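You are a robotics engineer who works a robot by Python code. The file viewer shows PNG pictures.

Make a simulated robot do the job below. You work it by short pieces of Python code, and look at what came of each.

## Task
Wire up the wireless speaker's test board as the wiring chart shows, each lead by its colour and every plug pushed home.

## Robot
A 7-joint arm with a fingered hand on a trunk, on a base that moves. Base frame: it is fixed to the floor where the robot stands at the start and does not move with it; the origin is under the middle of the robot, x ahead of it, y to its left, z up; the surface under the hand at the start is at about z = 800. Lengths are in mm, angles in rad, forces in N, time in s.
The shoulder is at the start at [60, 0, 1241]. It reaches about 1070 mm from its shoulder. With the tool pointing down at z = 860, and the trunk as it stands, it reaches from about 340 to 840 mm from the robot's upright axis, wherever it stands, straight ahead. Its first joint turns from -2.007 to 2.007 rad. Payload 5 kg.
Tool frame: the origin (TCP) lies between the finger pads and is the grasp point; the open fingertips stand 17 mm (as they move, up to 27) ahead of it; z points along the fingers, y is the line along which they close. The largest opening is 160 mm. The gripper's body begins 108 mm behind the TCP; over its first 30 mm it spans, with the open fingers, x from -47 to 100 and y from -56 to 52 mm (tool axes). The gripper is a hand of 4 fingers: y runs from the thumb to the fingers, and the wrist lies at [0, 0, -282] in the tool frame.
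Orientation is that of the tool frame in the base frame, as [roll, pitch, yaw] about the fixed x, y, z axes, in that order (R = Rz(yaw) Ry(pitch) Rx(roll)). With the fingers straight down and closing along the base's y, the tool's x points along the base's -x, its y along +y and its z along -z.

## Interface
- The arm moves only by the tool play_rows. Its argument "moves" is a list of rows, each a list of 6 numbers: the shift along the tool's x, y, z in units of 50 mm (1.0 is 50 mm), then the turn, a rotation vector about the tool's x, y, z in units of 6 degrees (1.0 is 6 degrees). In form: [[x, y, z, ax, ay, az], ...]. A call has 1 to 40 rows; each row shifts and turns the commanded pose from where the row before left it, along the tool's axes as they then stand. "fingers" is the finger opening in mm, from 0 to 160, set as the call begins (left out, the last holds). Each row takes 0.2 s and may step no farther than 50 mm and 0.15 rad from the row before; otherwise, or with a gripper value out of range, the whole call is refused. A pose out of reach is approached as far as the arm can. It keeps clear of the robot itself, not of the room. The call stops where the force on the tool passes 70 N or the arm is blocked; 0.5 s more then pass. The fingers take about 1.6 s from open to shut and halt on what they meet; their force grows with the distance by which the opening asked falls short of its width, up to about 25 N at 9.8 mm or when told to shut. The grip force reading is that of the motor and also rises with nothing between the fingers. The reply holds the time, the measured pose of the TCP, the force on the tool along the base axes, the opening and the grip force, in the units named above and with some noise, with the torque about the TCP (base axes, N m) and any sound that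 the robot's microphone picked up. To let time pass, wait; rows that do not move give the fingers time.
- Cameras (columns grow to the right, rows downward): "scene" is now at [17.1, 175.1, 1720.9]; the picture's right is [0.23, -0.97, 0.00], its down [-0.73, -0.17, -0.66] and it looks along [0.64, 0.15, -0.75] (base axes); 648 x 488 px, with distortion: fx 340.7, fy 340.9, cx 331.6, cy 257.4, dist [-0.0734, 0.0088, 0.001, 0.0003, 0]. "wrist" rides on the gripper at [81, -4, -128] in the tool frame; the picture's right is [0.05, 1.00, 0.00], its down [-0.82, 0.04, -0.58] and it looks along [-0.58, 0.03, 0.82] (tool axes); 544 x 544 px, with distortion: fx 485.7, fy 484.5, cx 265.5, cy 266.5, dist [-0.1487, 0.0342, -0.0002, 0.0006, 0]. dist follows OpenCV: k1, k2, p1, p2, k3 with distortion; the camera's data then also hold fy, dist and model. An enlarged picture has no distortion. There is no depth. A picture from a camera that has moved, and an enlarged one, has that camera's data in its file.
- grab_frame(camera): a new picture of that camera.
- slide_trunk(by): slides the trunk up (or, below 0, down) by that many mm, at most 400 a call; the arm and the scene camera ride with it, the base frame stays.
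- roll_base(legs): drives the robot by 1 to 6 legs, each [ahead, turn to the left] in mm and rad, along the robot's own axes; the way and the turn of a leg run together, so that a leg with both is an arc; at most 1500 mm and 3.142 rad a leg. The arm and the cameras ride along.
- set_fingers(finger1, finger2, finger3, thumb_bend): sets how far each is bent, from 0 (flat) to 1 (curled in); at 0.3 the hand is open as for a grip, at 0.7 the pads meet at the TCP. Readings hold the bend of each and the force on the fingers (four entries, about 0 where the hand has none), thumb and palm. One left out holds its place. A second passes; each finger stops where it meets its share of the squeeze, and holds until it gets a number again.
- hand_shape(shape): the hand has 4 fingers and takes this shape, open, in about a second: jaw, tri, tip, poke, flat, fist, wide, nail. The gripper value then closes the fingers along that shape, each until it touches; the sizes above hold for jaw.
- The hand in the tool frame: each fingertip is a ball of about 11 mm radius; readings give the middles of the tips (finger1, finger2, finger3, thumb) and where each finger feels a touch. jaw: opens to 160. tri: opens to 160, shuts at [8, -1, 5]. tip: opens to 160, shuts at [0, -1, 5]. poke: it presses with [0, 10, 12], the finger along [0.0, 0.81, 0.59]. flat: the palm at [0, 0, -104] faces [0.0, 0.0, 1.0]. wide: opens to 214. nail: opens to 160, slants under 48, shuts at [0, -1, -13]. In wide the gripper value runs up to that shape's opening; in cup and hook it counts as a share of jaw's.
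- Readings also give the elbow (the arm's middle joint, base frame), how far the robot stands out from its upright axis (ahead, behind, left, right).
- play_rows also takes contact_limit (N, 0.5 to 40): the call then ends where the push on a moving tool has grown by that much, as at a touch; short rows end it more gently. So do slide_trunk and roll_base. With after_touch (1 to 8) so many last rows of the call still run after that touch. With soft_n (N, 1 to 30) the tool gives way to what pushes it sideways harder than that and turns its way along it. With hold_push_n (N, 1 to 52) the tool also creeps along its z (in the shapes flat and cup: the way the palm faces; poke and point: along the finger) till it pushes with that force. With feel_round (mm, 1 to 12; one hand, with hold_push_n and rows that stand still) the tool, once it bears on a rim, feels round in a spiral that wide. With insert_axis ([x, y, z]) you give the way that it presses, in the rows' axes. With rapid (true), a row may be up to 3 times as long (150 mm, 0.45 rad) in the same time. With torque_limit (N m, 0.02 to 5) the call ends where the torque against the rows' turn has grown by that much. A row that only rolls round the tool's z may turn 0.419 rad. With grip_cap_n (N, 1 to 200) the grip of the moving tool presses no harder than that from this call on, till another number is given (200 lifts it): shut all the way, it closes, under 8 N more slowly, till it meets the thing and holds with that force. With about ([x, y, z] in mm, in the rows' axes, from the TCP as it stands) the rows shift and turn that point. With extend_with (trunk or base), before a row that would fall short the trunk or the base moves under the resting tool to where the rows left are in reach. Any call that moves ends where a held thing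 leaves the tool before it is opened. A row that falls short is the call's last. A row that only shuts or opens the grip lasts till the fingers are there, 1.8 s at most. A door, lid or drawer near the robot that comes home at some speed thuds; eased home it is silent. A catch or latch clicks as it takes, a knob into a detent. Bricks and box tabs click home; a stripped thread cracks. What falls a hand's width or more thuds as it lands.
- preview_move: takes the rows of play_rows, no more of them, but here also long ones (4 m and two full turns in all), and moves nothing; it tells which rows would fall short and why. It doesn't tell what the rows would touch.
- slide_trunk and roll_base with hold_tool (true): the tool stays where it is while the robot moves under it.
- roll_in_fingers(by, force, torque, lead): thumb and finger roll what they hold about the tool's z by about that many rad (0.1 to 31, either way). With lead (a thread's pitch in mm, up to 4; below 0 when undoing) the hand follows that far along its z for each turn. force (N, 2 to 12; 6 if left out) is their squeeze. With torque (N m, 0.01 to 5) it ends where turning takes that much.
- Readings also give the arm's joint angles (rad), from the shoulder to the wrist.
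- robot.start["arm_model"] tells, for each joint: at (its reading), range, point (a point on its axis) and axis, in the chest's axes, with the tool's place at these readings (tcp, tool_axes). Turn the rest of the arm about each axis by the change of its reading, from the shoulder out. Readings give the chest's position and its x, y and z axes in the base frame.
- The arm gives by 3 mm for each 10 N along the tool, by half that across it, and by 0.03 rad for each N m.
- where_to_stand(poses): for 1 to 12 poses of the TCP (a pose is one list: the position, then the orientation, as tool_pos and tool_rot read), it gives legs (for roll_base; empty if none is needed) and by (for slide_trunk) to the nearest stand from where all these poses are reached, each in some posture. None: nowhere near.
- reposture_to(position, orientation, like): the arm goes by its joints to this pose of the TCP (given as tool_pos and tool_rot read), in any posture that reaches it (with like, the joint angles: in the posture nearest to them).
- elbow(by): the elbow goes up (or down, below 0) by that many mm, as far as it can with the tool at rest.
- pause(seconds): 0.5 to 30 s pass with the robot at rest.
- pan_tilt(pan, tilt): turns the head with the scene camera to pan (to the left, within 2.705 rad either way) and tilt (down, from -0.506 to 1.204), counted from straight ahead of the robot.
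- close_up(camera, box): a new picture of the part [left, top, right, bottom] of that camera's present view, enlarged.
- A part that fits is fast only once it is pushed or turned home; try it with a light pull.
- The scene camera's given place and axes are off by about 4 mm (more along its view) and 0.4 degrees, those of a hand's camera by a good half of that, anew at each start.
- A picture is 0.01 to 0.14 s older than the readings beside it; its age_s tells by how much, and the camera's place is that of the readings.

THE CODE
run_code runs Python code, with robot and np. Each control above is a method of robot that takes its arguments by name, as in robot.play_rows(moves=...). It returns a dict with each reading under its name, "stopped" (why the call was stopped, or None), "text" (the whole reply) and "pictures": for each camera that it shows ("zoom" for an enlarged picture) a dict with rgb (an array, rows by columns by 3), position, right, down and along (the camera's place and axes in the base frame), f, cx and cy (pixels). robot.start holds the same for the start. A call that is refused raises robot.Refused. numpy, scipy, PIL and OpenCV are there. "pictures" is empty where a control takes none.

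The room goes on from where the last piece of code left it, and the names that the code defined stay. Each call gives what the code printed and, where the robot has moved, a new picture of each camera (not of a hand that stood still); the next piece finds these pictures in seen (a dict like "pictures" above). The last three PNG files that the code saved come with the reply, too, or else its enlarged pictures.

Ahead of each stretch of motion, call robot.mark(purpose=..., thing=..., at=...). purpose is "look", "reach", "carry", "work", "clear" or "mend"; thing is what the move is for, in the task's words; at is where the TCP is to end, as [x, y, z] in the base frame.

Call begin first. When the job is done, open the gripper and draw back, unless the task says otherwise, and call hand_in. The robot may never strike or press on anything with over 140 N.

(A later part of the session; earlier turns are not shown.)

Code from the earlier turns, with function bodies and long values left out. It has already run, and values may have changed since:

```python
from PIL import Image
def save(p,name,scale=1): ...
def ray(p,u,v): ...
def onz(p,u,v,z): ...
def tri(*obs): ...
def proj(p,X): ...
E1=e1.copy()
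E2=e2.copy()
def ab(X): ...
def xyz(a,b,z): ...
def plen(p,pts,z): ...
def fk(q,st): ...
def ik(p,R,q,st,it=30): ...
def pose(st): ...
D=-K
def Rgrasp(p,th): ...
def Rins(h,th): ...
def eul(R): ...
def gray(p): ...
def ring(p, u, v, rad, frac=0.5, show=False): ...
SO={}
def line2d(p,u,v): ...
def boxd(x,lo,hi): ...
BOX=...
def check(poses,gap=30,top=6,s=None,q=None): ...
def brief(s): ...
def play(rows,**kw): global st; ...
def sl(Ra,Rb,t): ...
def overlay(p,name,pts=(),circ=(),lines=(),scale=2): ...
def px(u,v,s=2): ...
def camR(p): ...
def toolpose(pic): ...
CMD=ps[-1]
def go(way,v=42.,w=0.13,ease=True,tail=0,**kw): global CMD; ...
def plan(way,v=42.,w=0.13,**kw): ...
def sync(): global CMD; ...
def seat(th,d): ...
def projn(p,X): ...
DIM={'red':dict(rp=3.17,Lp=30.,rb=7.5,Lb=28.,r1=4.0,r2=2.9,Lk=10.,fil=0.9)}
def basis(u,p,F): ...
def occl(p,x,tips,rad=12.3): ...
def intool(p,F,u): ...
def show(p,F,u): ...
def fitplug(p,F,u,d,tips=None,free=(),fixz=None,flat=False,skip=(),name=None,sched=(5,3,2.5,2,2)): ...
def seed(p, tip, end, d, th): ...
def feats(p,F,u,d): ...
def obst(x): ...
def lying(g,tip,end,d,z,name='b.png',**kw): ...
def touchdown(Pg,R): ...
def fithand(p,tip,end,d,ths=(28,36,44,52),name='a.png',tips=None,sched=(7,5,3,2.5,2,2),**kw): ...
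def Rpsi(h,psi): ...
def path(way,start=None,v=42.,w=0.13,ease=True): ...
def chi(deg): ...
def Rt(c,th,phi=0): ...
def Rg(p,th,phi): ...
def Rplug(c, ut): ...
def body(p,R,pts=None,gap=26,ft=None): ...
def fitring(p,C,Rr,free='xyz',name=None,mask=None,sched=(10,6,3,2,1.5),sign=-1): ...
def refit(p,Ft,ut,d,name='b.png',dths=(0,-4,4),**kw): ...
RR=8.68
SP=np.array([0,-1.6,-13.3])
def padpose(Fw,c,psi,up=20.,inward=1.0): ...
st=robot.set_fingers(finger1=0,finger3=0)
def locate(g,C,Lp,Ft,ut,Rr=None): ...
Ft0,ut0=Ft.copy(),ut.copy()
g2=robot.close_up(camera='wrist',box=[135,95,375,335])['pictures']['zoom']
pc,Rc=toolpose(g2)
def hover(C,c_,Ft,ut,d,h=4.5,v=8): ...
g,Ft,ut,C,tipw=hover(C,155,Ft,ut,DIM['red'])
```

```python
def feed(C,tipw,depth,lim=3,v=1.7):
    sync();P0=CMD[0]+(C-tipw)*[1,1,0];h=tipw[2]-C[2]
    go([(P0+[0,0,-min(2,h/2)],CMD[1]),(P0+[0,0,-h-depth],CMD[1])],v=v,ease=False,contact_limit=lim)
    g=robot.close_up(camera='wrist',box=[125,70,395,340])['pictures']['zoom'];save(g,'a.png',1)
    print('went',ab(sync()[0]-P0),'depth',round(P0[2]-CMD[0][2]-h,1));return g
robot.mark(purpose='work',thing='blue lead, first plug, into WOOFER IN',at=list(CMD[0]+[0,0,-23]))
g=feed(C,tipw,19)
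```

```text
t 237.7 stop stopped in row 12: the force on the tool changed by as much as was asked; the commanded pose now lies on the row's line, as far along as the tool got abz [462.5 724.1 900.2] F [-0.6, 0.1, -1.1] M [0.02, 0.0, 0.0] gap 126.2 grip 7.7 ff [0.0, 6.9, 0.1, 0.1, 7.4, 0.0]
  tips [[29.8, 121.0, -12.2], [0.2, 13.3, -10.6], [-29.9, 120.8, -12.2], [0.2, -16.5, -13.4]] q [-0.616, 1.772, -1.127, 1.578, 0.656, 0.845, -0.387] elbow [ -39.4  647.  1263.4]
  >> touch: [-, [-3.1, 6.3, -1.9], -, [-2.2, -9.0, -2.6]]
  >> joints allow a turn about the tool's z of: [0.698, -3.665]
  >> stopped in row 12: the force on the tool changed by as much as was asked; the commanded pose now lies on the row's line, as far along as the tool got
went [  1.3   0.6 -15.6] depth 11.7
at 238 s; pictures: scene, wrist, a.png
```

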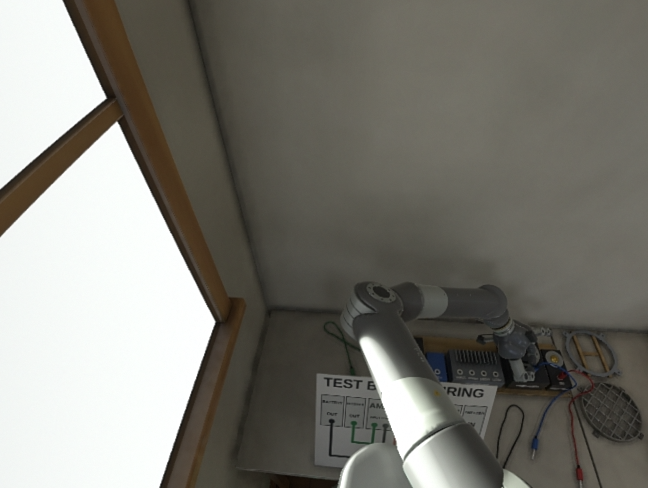

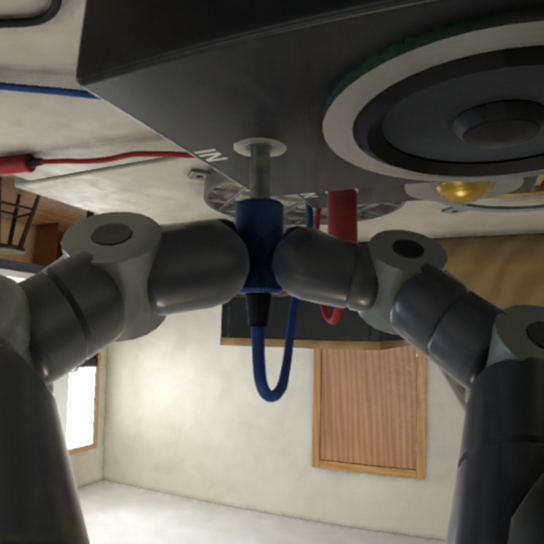

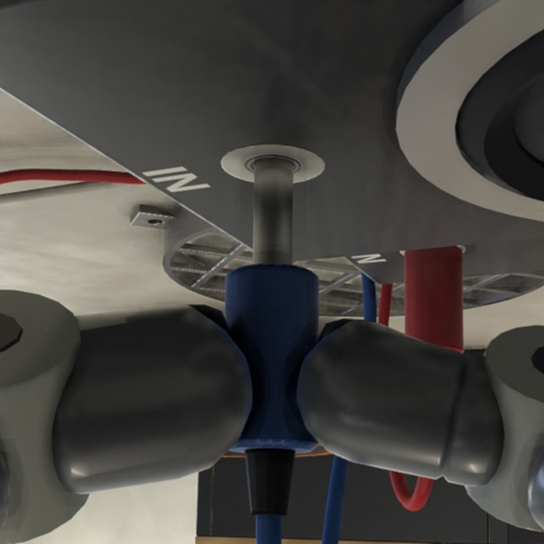

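```python
sync();P0=CMD[0].copy()
go([(P0+[0,0,-7],CMD[1])],v=1.7,ease=False,contact_limit=5);print(ab(sync()[0]-P0))
g=robot.close_up(camera='wrist',box=[125,70,395,340])['pictures']['zoom']
Ft,ut=refit(g,Ft,ut,DIM['red'],dths=(0,),skip=('tip',))
pc,Rc=toolpose(g);Fw=pc+Rc@Ft;print('front',ab(Fw),'ring',ab(C))
def padpose(Fw,c,psi,up=20.,inward=1.0,phi=0):
    R=Rt(c,-psi,phi);th=np.radians(90-psi);n=np.array([np.sin(th),0,-np.cos(th)])
    return Fw+[0,0,up]-R@(SP+inward*n),R
for c_,psi,ph in ((155,25,3),(160,25,3),(160,22,2)):
    Pp,Rp=padpose(Fw,c_,psi,up=21,phi=ph);FT=None;q=plan([(Pp,Rp)],gap=22,top=3);FT=(108,-3);check([(Pp,Rp)],q=q,gap=12,top=2);FT=None;check([(Pp+[0,0,C[2]-Fw[2]],Rp)],q=q,gap=12,top=3);print('f1',ab(Pp+Rp@[30,124,-14]))
```

```text
t 239.0 stop None abz [463.2 724.7 896.1] F [0.1, -0.1, 3.2] M [-0.01, 0.02, -0.05] gap 126.2 grip 7.6 ff [0.0, 8.0, 0.1, 0.0, 8.2, 0.0]
  tips [[29.8, 121.0, -12.2], [0.2, 13.3, -10.6], [-29.9, 120.8, -12.2], [0.2, -16.5, -13.4]] q [-0.614, 1.782, -1.124, 1.569, 0.658, 0.843, -0.377] elbow [ -40.1  645.9 1260.3]
  >> touch: [-, [-3.5, 5.9, -2.3], -, [-3.3, -8.0, -2.1]]
  >> joints allow a turn about the tool's z of: [0.524, -3.665]
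[-0.7  0.9 -5.8]
0 (0.321, 76)  tool F [8.45, -2.44, 9.33] theta 43.4 yaw -1.4 | world [461.8 722.4 882.7] u [   0.6   -1.3 -100. ]
front [461.8 722.4 882.7] ring [461.  721.1 869.2]
4 rows; ikerr 0.0 q [-0.32, 1.4, -0.88, 1.72, 0.93, 0.58, -0.82] elbow [  60.9  681.4 1398.4]
   [((1.4, 0), ('f1', 'woofer')), ((16.2, 3), ('th', 'woofer')), ((16.7, 3), ('f2', 'woofer'))]
1 rows; ikerr 0.0 q [-0.32, 1.4, -0.88, 1.72, 0.93, 0.58, -0.82] elbow [  60.9  681.4 1398.4]
   [((0.5, 0), ('f1', 'woofer')), ((16.4, 0), ('f2', 'woofer'))]
1 rows; ikerr 0.0 q [-0.31, 1.43, -0.86, 1.7, 0.94, 0.57, -0.82] elbow [  63.7  682.5 1388.5]
   [((-1.4, 0), ('f1', 'woofer')), ((3.0, 0), ('f2', 'woofer')), ((3.0, 0), ('th', 'woofer'))]
f1 [491.1 847.9 898.3]
5 rows; ikerr 0.0 q [-0.29, 1.36, -0.82, 1.75, 0.96, 0.48, -0.92] elbow [  71.   680.2 1415.1]
   [((1.0, 0), ('f1', 'woofer')), ((16.2, 4), ('th', 'woofer')), ((16.7, 4), ('f2', 'woofer'))]
1 rows; ikerr 0.0 q [-0.29, 1.36, -0.82, 1.75, 0.96, 0.48, -0.92] elbow [  71.   680.2 1415.1]
   [((0.5, 0), ('f1', 'woofer')), ((16.4, 0), ('f2', 'woofer'))]
1 rows; ikerr 0.0 q [-0.28, 1.38, -0.81, 1.73, 0.97, 0.47, -0.91] elbow [  74.1  681.8 1405.2]
   [((-0.4, 0), ('f1', 'woofer')), ((3.0, 0), ('f2', 'woofer')), ((3.0, 0), ('th', 'woofer'))]
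f1 [480.  849.9 898.3]
5 rows; ikerr 0.0 q [-0.25, 1.33, -0.8, 1.74, 0.94, 0.52, -0.97] elbow [  88.1  679.7 1424.6]
   [((0.9, 0), ('f1', 'woofer')), ((16.3, 4), ('f2', 'woofer')), ((16.6, 4), ('th', 'woofer'))]
1 rows; ikerr 0.0 q [-0.25, 1.33, -0.8, 1.74, 0.94, 0.52, -0.97] elbow [  88.1  679.7 1424.6]
   [((-0.2, 0), ('f1', 'woofer')), ((16.1, 0), ('f2', 'woofer'))]
1 rows; ikerr 0.0 q [-0.24, 1.35, -0.79, 1.72, 0.96, 0.5, -0.96] elbow [  91.3  681.3 1414.8]
   [((-1.0, 0), ('f1', 'woofer')), ((2.6, 0), ('f2', 'woofer')), ((3.3, 0), ('th', 'woofer'))]
f1 [479.4 850.  897.5]
at 239 s; pictures: scene, wrist, b.png
```

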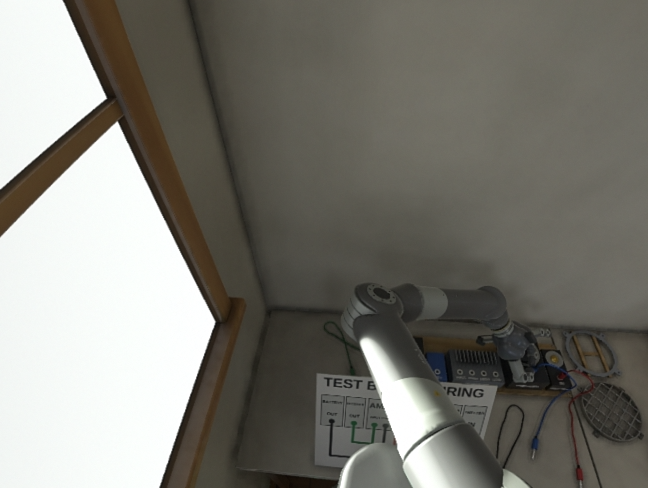

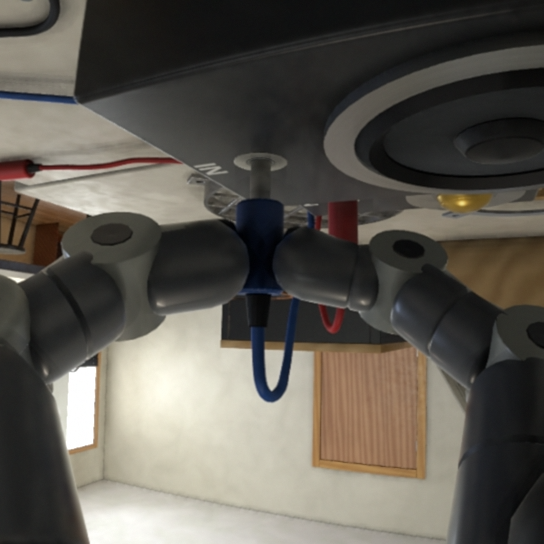

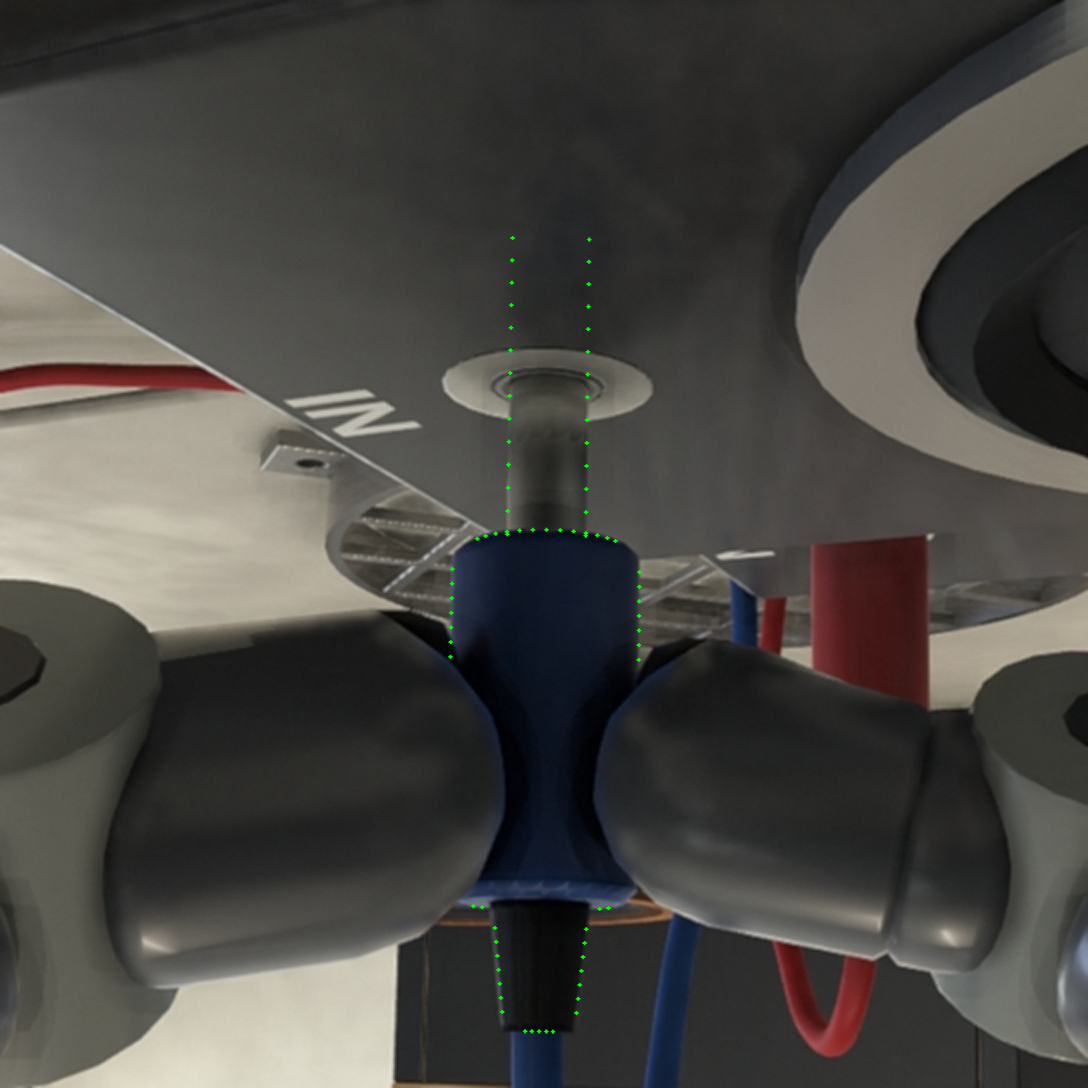

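```python
Pp,Rp=padpose(Fw,157,25,up=21,phi=3)
robot.mark(purpose='work',thing='blue lead, first plug, push home in WOOFER IN',at=list(Pp+[0,0,C[2]-Fw[2]]))
play([[0]*6],fingers=22)
sync();go([(Pp,Rp)],v=8,w=0.1,tail=1)
g=robot.close_up(camera='wrist',box=[125,70,395,340])['pictures']['zoom']
def standing(g,Fw,d):
    F,u,_,er=fitplug(g,Fw,D,d,tips=st['fingertips'],skip=('tip','pin'),name='b.png',sched=(7,5,3,2,2));pc,Rc=toolpose(g)
    M=pc+Rc@((np.array(st['fingertips'][1])+st['fingertips'][3])/2);s_=(F-M)@u;off=Rc.T@(F-s_*u-M)
    print(er,'front',ab(F),'axis',ab(u*100),'pads at',round(s_,1),'from front; axis off pads (tool)',off.round(1));return F,u,off
F_,u_,off=standing(g,Fw,DIM['red'])
```

```text
t 240.5 stop None abz [462.2 724.8 893.9] F [0.3, -0.4, 0.4] M [-0.01, 0.03, -0.03] gap 23.1 grip 0.1 ff [0.1, 0.0, 0.0, 0.0, 0.0, 0.0]
  tips [[30.4, 120.3, -10.6], [-0.6, 22.2, -12.0], [-29.3, 122.1, -13.6], [-0.3, -23.3, -14.0]] q [-0.614, 1.782, -1.122, 1.567, 0.658, 0.841, -0.377] elbow [ -40.1  645.9 1260.3]
  >> mean force: [-0.09, -0.08, 0.74]
  >> joints allow a turn about the tool's z of: [0.524, -3.665]
t 242.0 stop None abz [470.3 723.6 891.6] F [0.5, 0.8, 0.3] M [-0.03, -0.02, 0.0] gap 23.5 grip 0.1 ff [0.0, 0.0, 0.0, 0.0, 0.0, 0.0]
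  tips [[29.4, 125.2, -15.2], [-0.6, 22.2, -12.0], [-29.3, 122.1, -13.6], [-0.3, -23.3, -14.0]] q [-0.307, 1.389, -0.857, 1.717, 0.915, 0.545, -0.836] elbow [  67.   683.6 1403.2]
  >> joints allow a turn about the tool's z of: [4.189, -3.665]
(0.374, 80) front [463.7 721.3 881.7] axis [ -5.5   1.2 -99.8] pads at 20.7 from front; axis off pads (tool) [-0.  -2.6 -0.2]
at 242 s; pictures: scene, wrist, b.png
```

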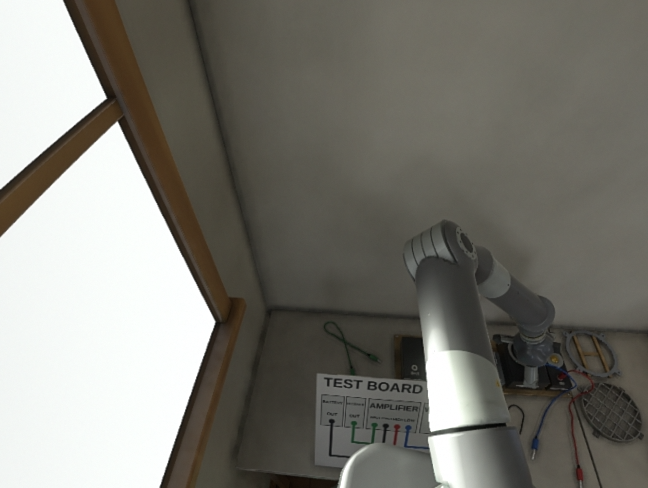

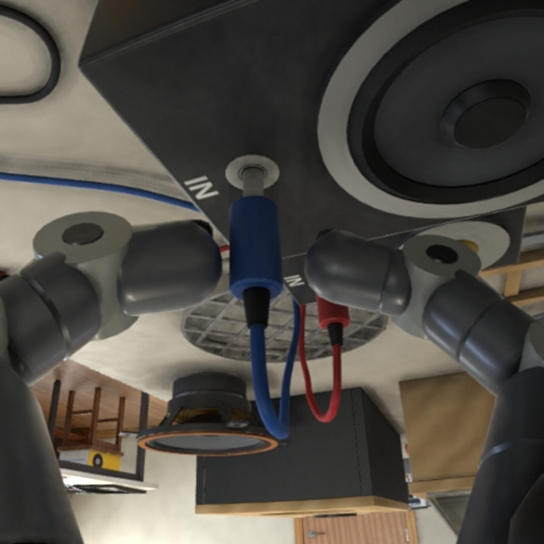

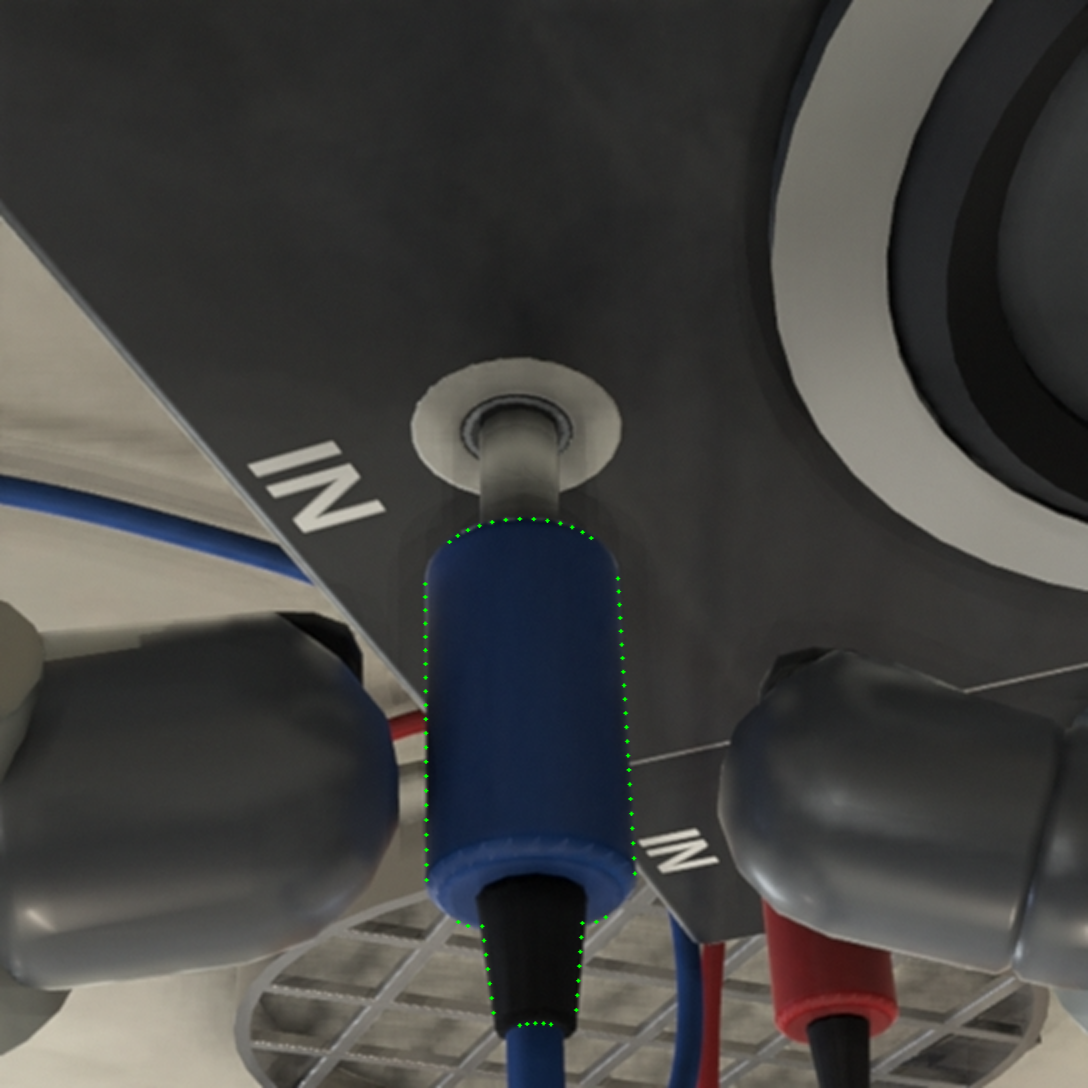

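```python
def pushhome(rem,dy=0.,lim=20,extra=6,cap=25):
    sync()
    if abs(dy)>0.7: go([(CMD[0]+CMD[1][:,1]*dy,CMD[1])],v=3)
    global st
    play([[0]*6]*1,fingers=0,grip_cap_n=cap)
    st=robot.set_fingers(finger1=0,finger3=0);brief(st)
    if min(st['finger forces'][1],st['finger forces'][4])<12:print('weak grip');return None
    sync();P0,R0=CMD
    go([(P0+[0,0,-rem-extra],R0)],v=1.7,ease=False,contact_limit=lim)
    print('went',ab(pose(st)[0]-P0));return P0,R0
PR=pushhome(F_[2]-C[2],dy=-1.3)
g=robot.close_up(camera='wrist',box=[190,130,330,270])['pictures']['zoom'];save(g,'a.png',1)
```

```text
t 242.5 stop None abz [470.  722.  890.1] F [-0.4, -0.4, 0.4] M [0.0, -0.03, 0.0] gap 23.5 grip 0.1 ff [0.0, 0.0, 0.0, 0.0, 0.0, 0.0]
  tips [[29.4, 125.2, -15.2], [-0.6, 22.2, -12.0], [-29.3, 122.1, -13.6], [-0.3, -23.3, -14.0]] q [-0.307, 1.388, -0.855, 1.723, 0.918, 0.541, -0.838] elbow [  67.   680.6 1401.8]
  >> joints allow a turn about the tool's z of: [4.189, -3.665]
t 244.0 stop None abz [469.9 721.7 889.6] F [-1.5, -0.9, 0.5] M [0.02, 0.01, 0.01] gap 8.9 grip 24.7 ff [0.0, 20.6, 0.0, 0.0, 21.7, 0.0]
  tips [[30.2, 111.1, -4.3], [-0.3, 13.4, -12.5], [-30.6, 110.7, -3.2], [0.1, -18.9, -14.8]] q [-0.307, 1.389, -0.855, 1.721, 0.916, 0.541, -0.836] elbow [  67.   680.6 1401.8]
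  >> mean force: [-0.4, -0.2, 0.19]
  >> touch: [-, [0.0, 5.9, -13.3], -, [0.2, -7.9, -12.2]]
  >> joints allow a turn about the tool's z of: [4.189, -3.665]
t 245.0 stop None abz [470.  721.8 889.8] F [-1.0, 0.7, 0.5] M [0.01, 0.04, 0.02] gap 132.1 grip 21.1 ff [0.1, 20.5, 0.0, 0.1, 21.9, 0.0]
  tips [[30.3, 126.3, -15.3], [-0.3, 13.4, -12.5], [-30.6, 125.1, -15.1], [0.1, -18.9, -14.8]] q [-0.307, 1.388, -0.855, 1.721, 0.916, 0.543, -0.836] elbow [  67.   680.6 1401.8]
  >> mean force: [-1.23, -0.33, 0.02]
  >> touch: [-, [0.0, 6.3, -12.7], -, [1.4, -8.1, -12.0]]
t 247.7 stop None abz [469.8 721.  877.1] F [-2.5, -1.8, 9.3] M [0.04, 0.09, 0.03] gap 131.8 grip 25.5 ff [0.1, 23.3, 0.0, 0.0, 26.5, 0.0]
  tips [[30.3, 126.3, -15.3], [-0.3, 13.4, -12.5], [-29.6, 126.5, -17.2], [0.1, -18.9, -14.8]] q [-0.298, 1.408, -0.843, 1.705, 0.927, 0.531, -0.831] elbow [  66.8  684.7 1395.6]
  >> touch: [-, [0.0, 5.5, -12.8], -, [1.8, -7.3, -9.7]]
  >> joints allow a turn about the tool's z of: [4.014, -3.84]
  >> heard: snap
went [  1.    0.4 -13.9]
at 248 s; pictures: scene, wrist, a.png
```

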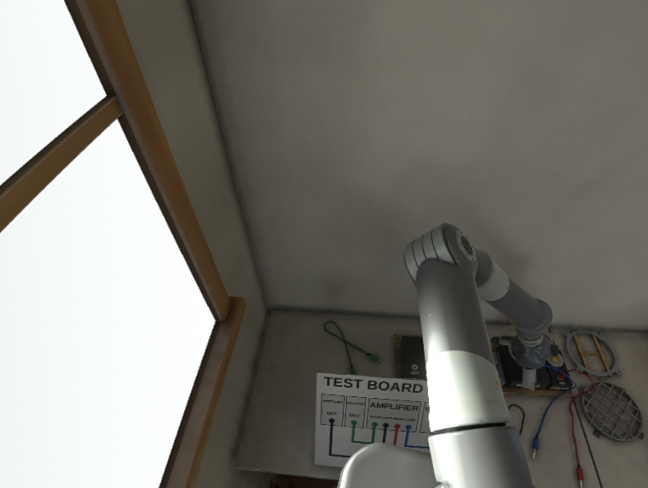

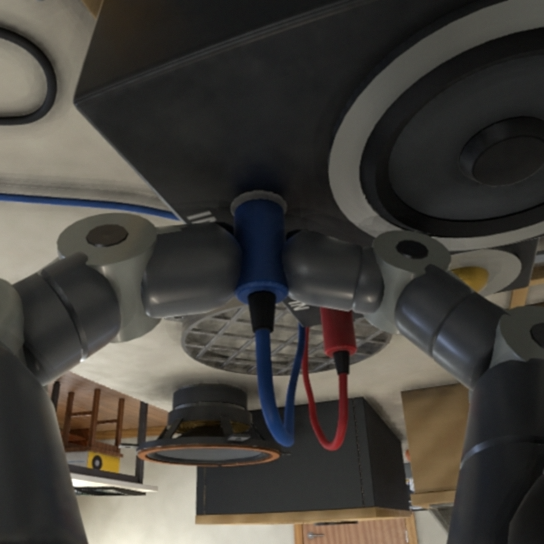

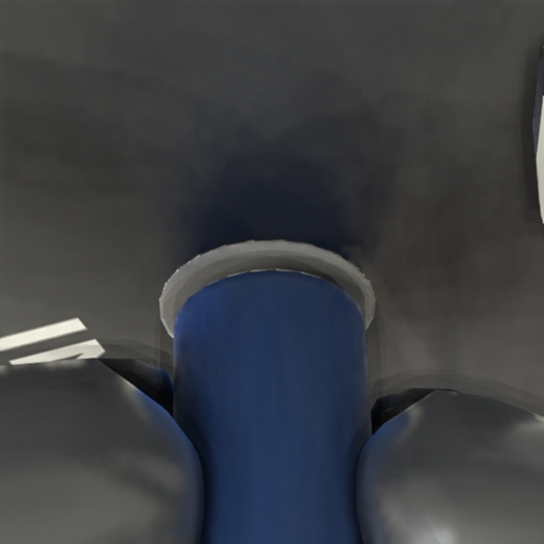

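```python
go([(CMD[0]+[0,0,-4.5],CMD[1])],v=1.5,ease=False,contact_limit=12)
g=robot.close_up(camera='wrist',box=[190,130,330,270])['pictures']['zoom'];save(g,'a.png',1)
```

```text
t 248.7 stop None abz [468.5 721.4 875.1] F [-3.7, -0.3, 16.4] M [0.06, 0.15, -0.01] gap 131.6 grip 27.1 ff [0.0, 25.1, 0.1, 0.1, 29.3, 0.0]
  tips [[30.3, 126.3, -15.3], [-0.3, 13.4, -12.5], [-29.6, 126.5, -17.2], [0.1, -18.9, -14.8]] q [-0.297, 1.412, -0.841, 1.7, 0.929, 0.527, -0.829] elbow [  69.4  682.1 1390.5]
  >> touch: [-, [0.4, 5.9, -11.7], -, [1.4, -8.3, -8.9]]
  >> joints allow a turn about the tool's z of: [4.014, -3.84]
at 249 s; pictures: scene, wrist, a.png
```

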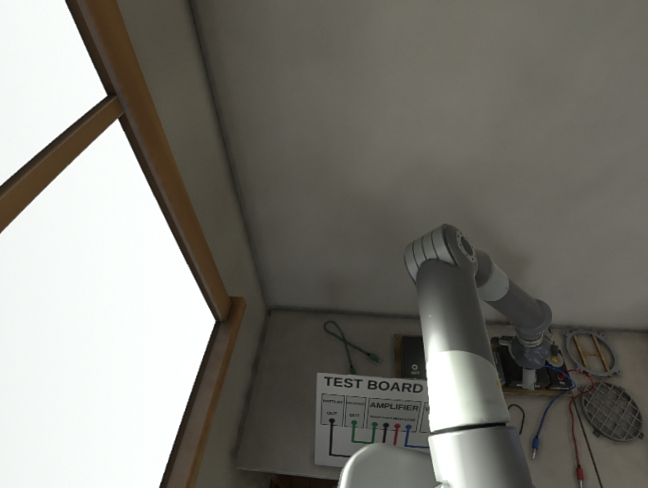

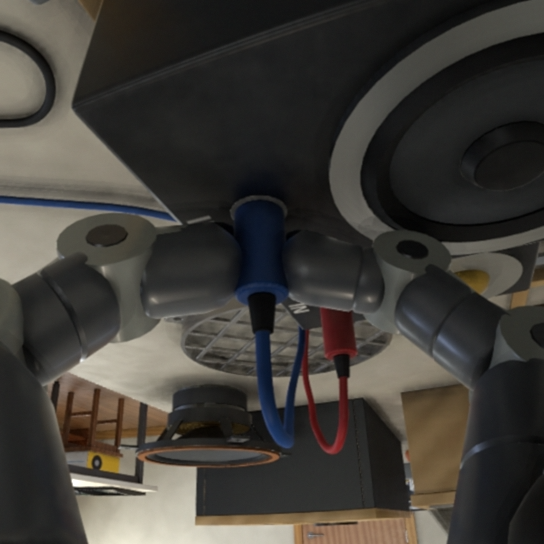

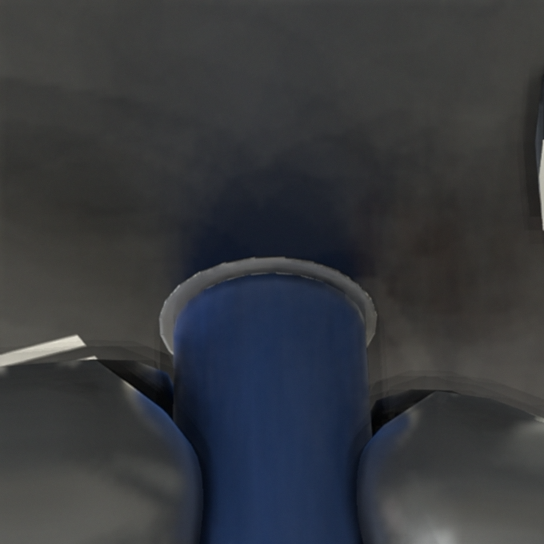

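```python
go([(CMD[0]+[0,0,-2.5],CMD[1])],v=1.3,ease=False,contact_limit=8)
g1=robot.close_up(camera='wrist',box=[210,170,310,240])['pictures']['zoom']
def pulltest(thing):
    f=st['wrist_force'][2];robot.mark(purpose='work',thing=thing+', light pull',at=list(CMD[0]+[0,0,f*0.45+2.5]))
    go([(CMD[0]+[0,0,f*0.45+2.5],CMD[1])],v=3,ease=False,tail=2)
pulltest('blue lead, plug in WOOFER IN')
g2=robot.close_up(camera='wrist',box=[210,170,310,240])['pictures']['zoom']
Image.fromarray(np.hstack([g1['rgb'],g2['rgb']]).astype(np.uint8)).save('a.png')
gs=robot.close_up(camera='scene',box=[480,385,600,488])['pictures']['zoom'];save(gs,'c.png',2)
```

```text
t 249.5 stop None abz [468.7 721.4 874.6] F [-4.3, -0.3, 20.5] M [0.1, 0.12, 0.04] gap 132.0 grip 28.6 ff [0.1, 26.3, 0.0, 0.1, 30.9, 0.0]
  tips [[30.3, 126.3, -15.3], [-0.3, 13.4, -12.5], [-29.6, 126.5, -17.2], [0.1, -18.9, -14.8]] q [-0.297, 1.414, -0.84, 1.698, 0.929, 0.525, -0.827] elbow [  69.4  682.1 1392.3]
  >> touch: [-, [0.3, 5.5, -11.9], -, [1.6, -9.4, -9.2]]
  >> joints allow a turn about the tool's z of: [4.014, -3.84]
t 250.8 stop None abz [469.7 722.5 876.5] F [-1.1, -0.2, 0.1] M [-0.02, 0.01, 0.0] gap 133.6 grip 20.1 ff [0.0, 19.5, 0.1, 0.1, 20.0, 0.0]
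  tips [[30.2, 126.7, -16.1], [-0.3, 13.4, -12.5], [-30.2, 126.2, -16.4], [-0.6, -18.5, -14.2]] q [-0.304, 1.407, -0.848, 1.707, 0.929, 0.536, -0.833] elbow [  66.7  684.3 1391.9]
  >> mean force: [-0.8, -0.14, -0.3]
  >> touch: [-, [-0.5, 4.7, -13.1], -, [0.4, -8.8, -12.6]]
  >> joints allow a turn about the tool's z of: [4.014, -3.84]
at 251 s; pictures: scene, wrist, a.png, c.png
```

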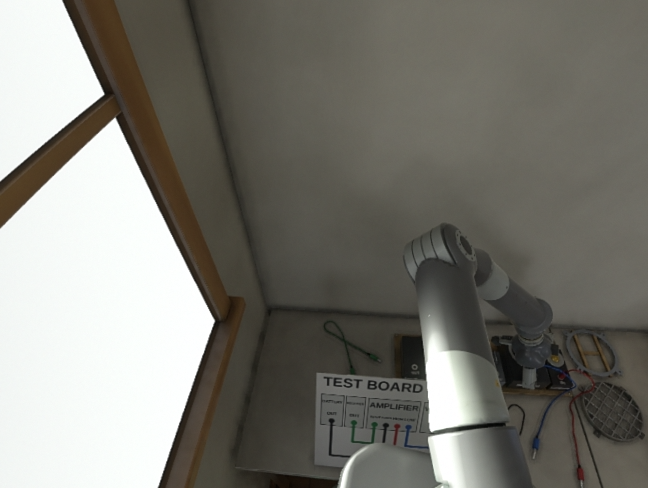

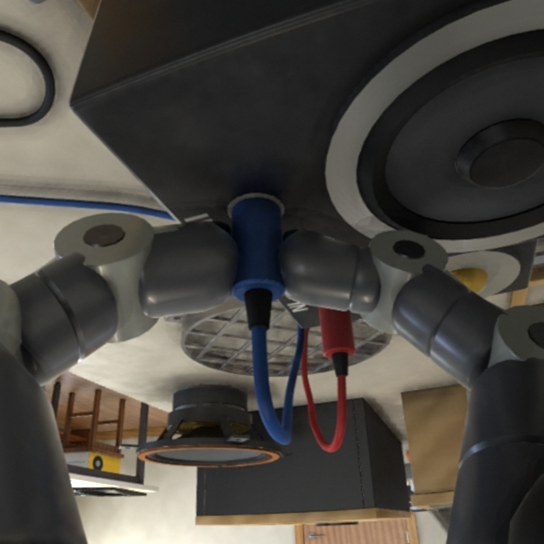

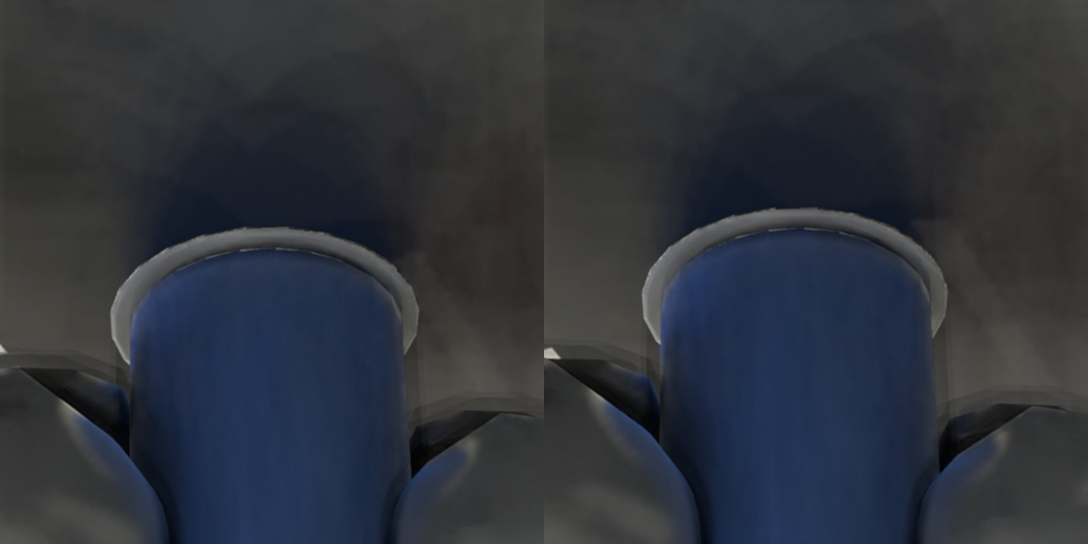

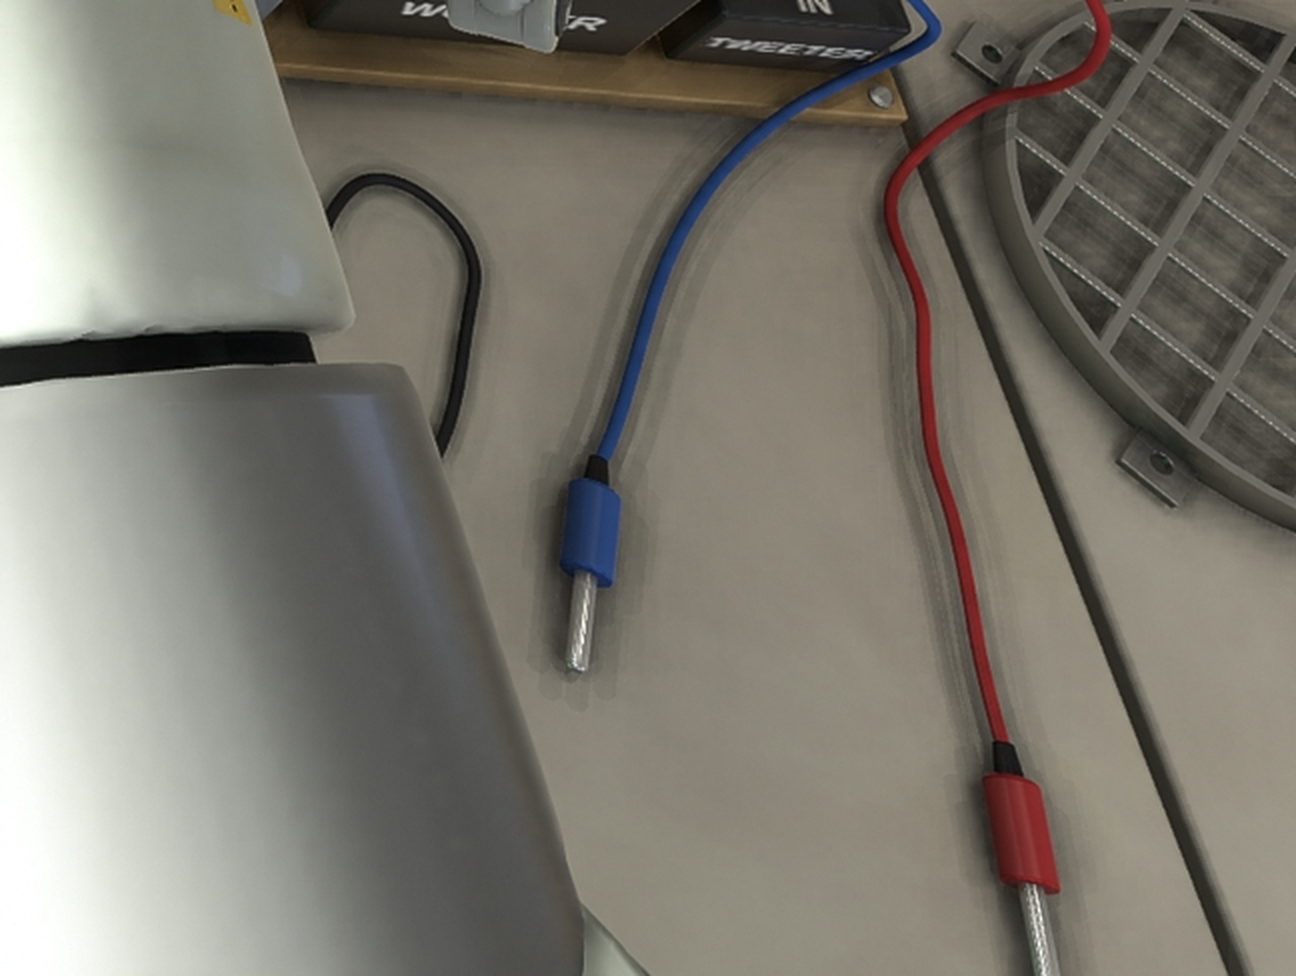

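```python
Fr,ur=lying(gs,(1052,1000),(1003,743),DIM['red'],808,name='c.png');print('red2 rear by scene',ab(Fr-28.7*ur),'by wrist (566,484.3)')
SB=xyz(566,484.3,808)-(Fr-28.7*ur);print(ab(SB))
F,u=lying(gs,(575,672),(599,458),DIM['red'],808);F=F+SB
cb=np.degrees(np.arctan2(u@E2,u@E1))%360;print(cb,ab(F-22*u))
BOX['blueW']=((453,712,865),(590,732,945))
FT=None;sync();P1,R1=CMD
for th in (48,44):
    R8=Rt(cb-2,th,9);Pg=F-22*u-R8@seat(th,8.3)
    way=[(P1-R1[:,2]*30+[0,0,25],R1),(xyz(440,690,985),Rt(175,-12)),(xyz(455,590,950),Rt(215,22,4)),(Pg+[0,0,24],R8)]
    q=plan(way,gap=22,top=8);check([(Pg,R8)],q=q,top=12,gap=22)
    print({n:ab(Pg+R8@np.array(c_)).round().tolist() for n,c_ in dict(f3=(-30,124,-14),f2k=(0,45,-22),thm=(0,-50,-17),box=(-55,-10,-185),hand=(0,0,-200)).items()})
print('black',[ab(onz(gs,*px(*p_),802)+SB)[:2].round().tolist() for p_ in ((442,450),(465,350),(472,265),(385,180),(332,225))])
print('blue cord',[ab(onz(gs,*px(*p_),z)+SB).round().tolist() for p_,z in (((650,320),803),((720,170),808),((850,85),822),((935,30),850))])
```

```text
len 67.1/69.5 (0.361, 101) [571.3 455.7 808. ] yaw -156.7
red2 rear by scene [576.5 484.  808. ] by wrist (566,484.3)
[-10.5   0.3   0. ]
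len 69.1/69.5 (0.449, 117) [463.7 528.7 808. ] yaw -168.9
247.221757624487 [461.7 549.3 808. ]
19 rows; ikerr 0.0001 q [0.49, 1.58, -0.38, 1.04, -0.3, 1.68, -2.65] elbow [ 339.5  599.9 1315.3]
   [((-2.8, 0), ('th', 'blueW')), ((0.7, 18), ('box', 'blueW')), ((0.9, 18), ('box', 'redT')), ((1.6, 0), ('f2', 'blueW')), ((3.8, 18), ('hand', 'blueW')), ((10.7, 18), ('hand', 'redT')), ((13.5, 18), ('fore', 'blueW')), ((16.6, 0), ('f1', 'woofer'))]
1 rows; ikerr 0.0 q [0.5, 1.64, -0.37, 0.96, -0.3, 1.69, -2.64] elbow [ 341.4  594.1 1290.4]
   [((-10.5, 0), ('fore', 'blueW')), ((-1.8, 0), ('thm', 'table')), ((-0.5, 0), ('fore', 'redT')), ((0.2, 0), ('hand', 'blueW')), ((0.7, 0), ('box', 'blueW')), ((0.9, 0), ('box', 'redT')), ((1.4, 0), ('th', 'table')), ((2.4, 0), ('f3', 'table')), ((3.0, 0), ('hand', 'redT')), ((3.8, 0), ('box', 'tweeter')), ((6.9, 0), ('f2', 'table')), ((7.8, 0), ('f3n', 'table'))]
{'f3': [356.0, 620.0, 814.0], 'f2k': [425.0, 573.0, 829.0], 'thm': [508.0, 531.0, 811.0], 'box': [550.0, 689.0, 888.0], 'hand': [537.0, 667.0, 939.0]}
19 rows; ikerr 0.0001 q [0.49, 1.52, -0.37, 1.13, -0.22, 1.55, -2.62] elbow [ 339.7  601.7 1336.8]
   [((-2.8, 0), ('th', 'blueW')), ((1.6, 0), ('f2', 'blueW')), ((6.5, 18), ('box', 'blueW')), ((6.7, 18), ('box', 'redT')), ((15.7, 18), ('hand', 'blueW')), ((16.2, 0), ('f1', 'woofer')), ((19.6, 0), ('thm', 'blueW')), ((20.7, 0), ('th', 'woofer'))]
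1 rows; ikerr 0.0 q [0.5, 1.58, -0.37, 1.06, -0.22, 1.55, -2.61] elbow [ 341.9  597.6 1313. ]
   [((-1.7, 0), ('thm', 'table')), ((1.4, 0), ('th', 'table')), ((3.1, 0), ('fore', 'blueW')), ((3.9, 0), ('f3', 'table')), ((6.5, 0), ('box', 'blueW')), ((6.7, 0), ('box', 'redT')), ((6.9, 0), ('f2', 'table')), ((9.1, 0), ('hand', 'blueW')), ((9.5, 0), ('f3n', 'table')), ((13.0, 0), ('fore', 'redT')), ((13.6, 0), ('hand', 'redT')), ((15.5, 0), ('thk', 'table'))]
{'f3': [357.0, 622.0, 815.0], 'f2k': [425.0, 573.0, 829.0], 'thm': [508.0, 530.0, 811.0], 'box': [549.0, 684.0, 899.0], 'hand': [535.0, 658.0, 949.0]}
black [[421.0, 564.0], [437.0, 597.0], [447.0, 625.0], [425.0, 651.0], [403.0, 634.0]]
blue cord [[502.0, 612.0, 803.0], [540.0, 663.0, 808.0], [587.0, 692.0, 822.0], [605.0, 703.0, 850.0]]
at 251 s; pictures: c.png, b.png
```

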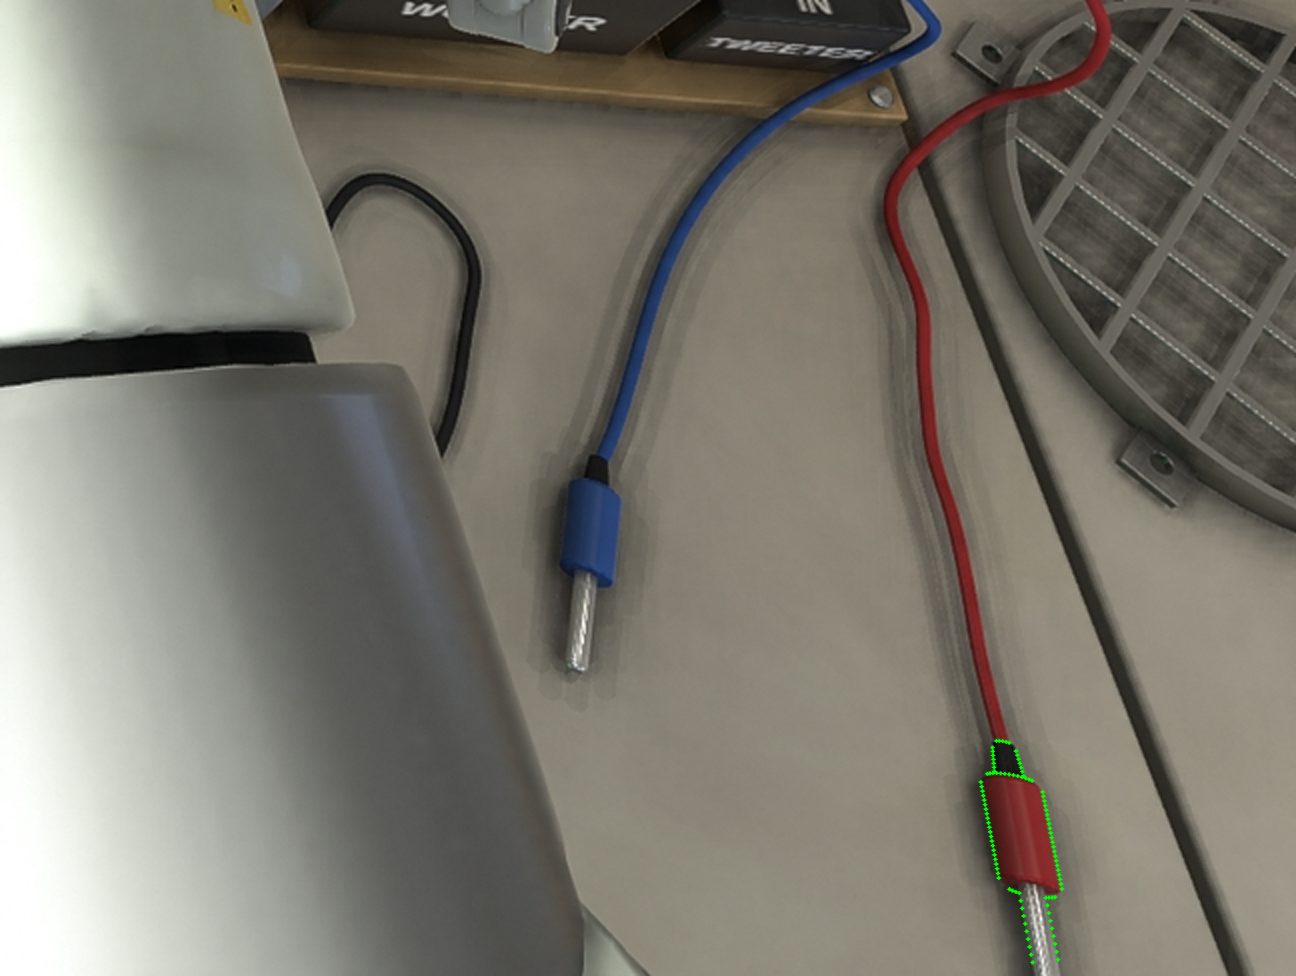

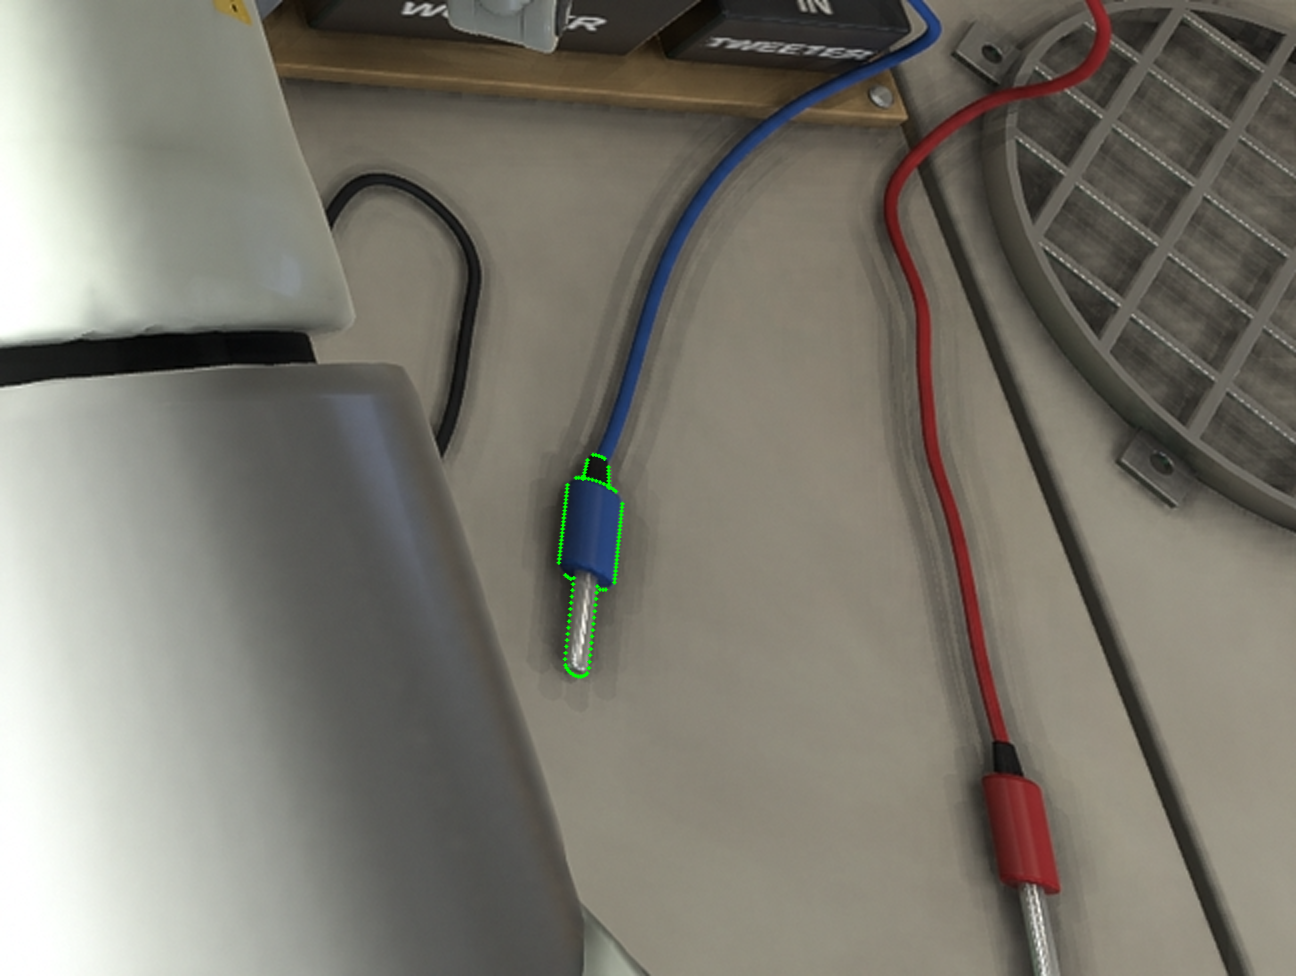

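```python
def release(thing,up=25,back=30,gap=24):
    sync();P1,R1=CMD;Pc=P1-R1[:,2]*back+[0,0,up]
    robot.mark(purpose='clear',thing=thing,at=Pc.tolist())
    play([[0]*6],fingers=gap)
    sync();go([(Pc,R1)],v=22)
th=45;R8=Rt(cb-2,th,9);Pg=F-22*u-R8@seat(th,8.3)
release('blue lead, plug in WOOFER IN')
way=[(xyz(440,690,985),Rt(175,-12)),(xyz(455,590,950),Rt(215,22,4)),(Pg+[0,0,26],R8)]
plan(way,gap=22,top=8)
robot.mark(purpose='reach',thing='blue lead, second plug',at=Pg.tolist())
go(way,fingers=21)
g=robot.close_up(camera='wrist',box=[135,130,375,370])['pictures']['zoom']; save(g,'a.png',2)
gs=robot.close_up(camera='scene',box=[490,330,630,440])['pictures']['zoom'];save(gs,'c.png',1.5)
```

```text
t 252.1 stop None abz [469.7 720.3 878.4] F [0.5, -0.4, 1.2] M [0.0, 0.02, -0.02] gap 24.0 grip 0.0 ff [0.0, 0.1, 0.1, 0.1, 0.1, 0.0]
  tips [[29.5, 124.7, -15.9], [-0.4, 21.2, -12.0], [-29.5, 125.8, -15.6], [-0.2, -24.5, -14.2]] q [-0.302, 1.405, -0.846, 1.71, 0.929, 0.534, -0.834] elbow [  65.5  682.5 1393.6]
  >> mean force: [-0.28, 0.32, -0.64]
  >> joints allow a turn about the tool's z of: [4.189, -3.84]
t 253.3 stop None abz [458.1 725.  930.4] F [0.0, 0.2, 0.9] M [0.01, 0.02, 0.0] gap 24.9 grip 0.0 ff [0.0, 0.0, 0.0, 0.0, 0.1, 0.0]
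  tips [[30.1, 124.4, -15.5], [-0.4, 21.2, -12.0], [-29.5, 125.8, -15.6], [-0.2, -24.5, -14.2]] q [-0.363, 1.306, -0.901, 1.787, 0.855, 0.585, -0.829] elbow [  45.1  670.1 1434.2]
  >> joints allow a turn about the tool's z of: [4.189, -3.665]
17 rows; ikerr 0.0001 q [0.49, 1.53, -0.36, 1.11, -0.26, 1.58, -2.61] elbow [ 341.2  600.3 1334.3]
   [((0.8, 0), ('f2', 'blueW')), ((5.0, 16), ('box', 'blueW')), ((5.2, 16), ('box', 'redT')), ((8.6, 0), ('th', 'blueW')), ((13.6, 16), ('hand', 'blueW')), ((21.2, 16), ('hand', 'redT')), ((24.3, 16), ('thm', 'table')), ((24.5, 0), ('f2m', 'blueW'))]
t 257.2 stop None abz [455.2 540.2 834.9] F [0.6, -0.3, -0.6] M [0.0, -0.05, 0.0] gap 20.7 grip 0.0 ff [0.0, 0.1, 0.0, 0.1, 0.0, 0.0]
  tips [[30.1, 124.4, -15.5], [-0.7, 21.2, -12.0], [-29.8, 122.8, -13.4], [0.2, -22.7, -13.5]] q [0.494, 1.525, -0.361, 1.121, -0.255, 1.581, -2.616] elbow [ 341.5  597.8 1335. ]
  >> joints allow a turn about the tool's z of: [3.84, -0.698]
at 257 s; pictures: scene, wrist, a.png, c.png
```

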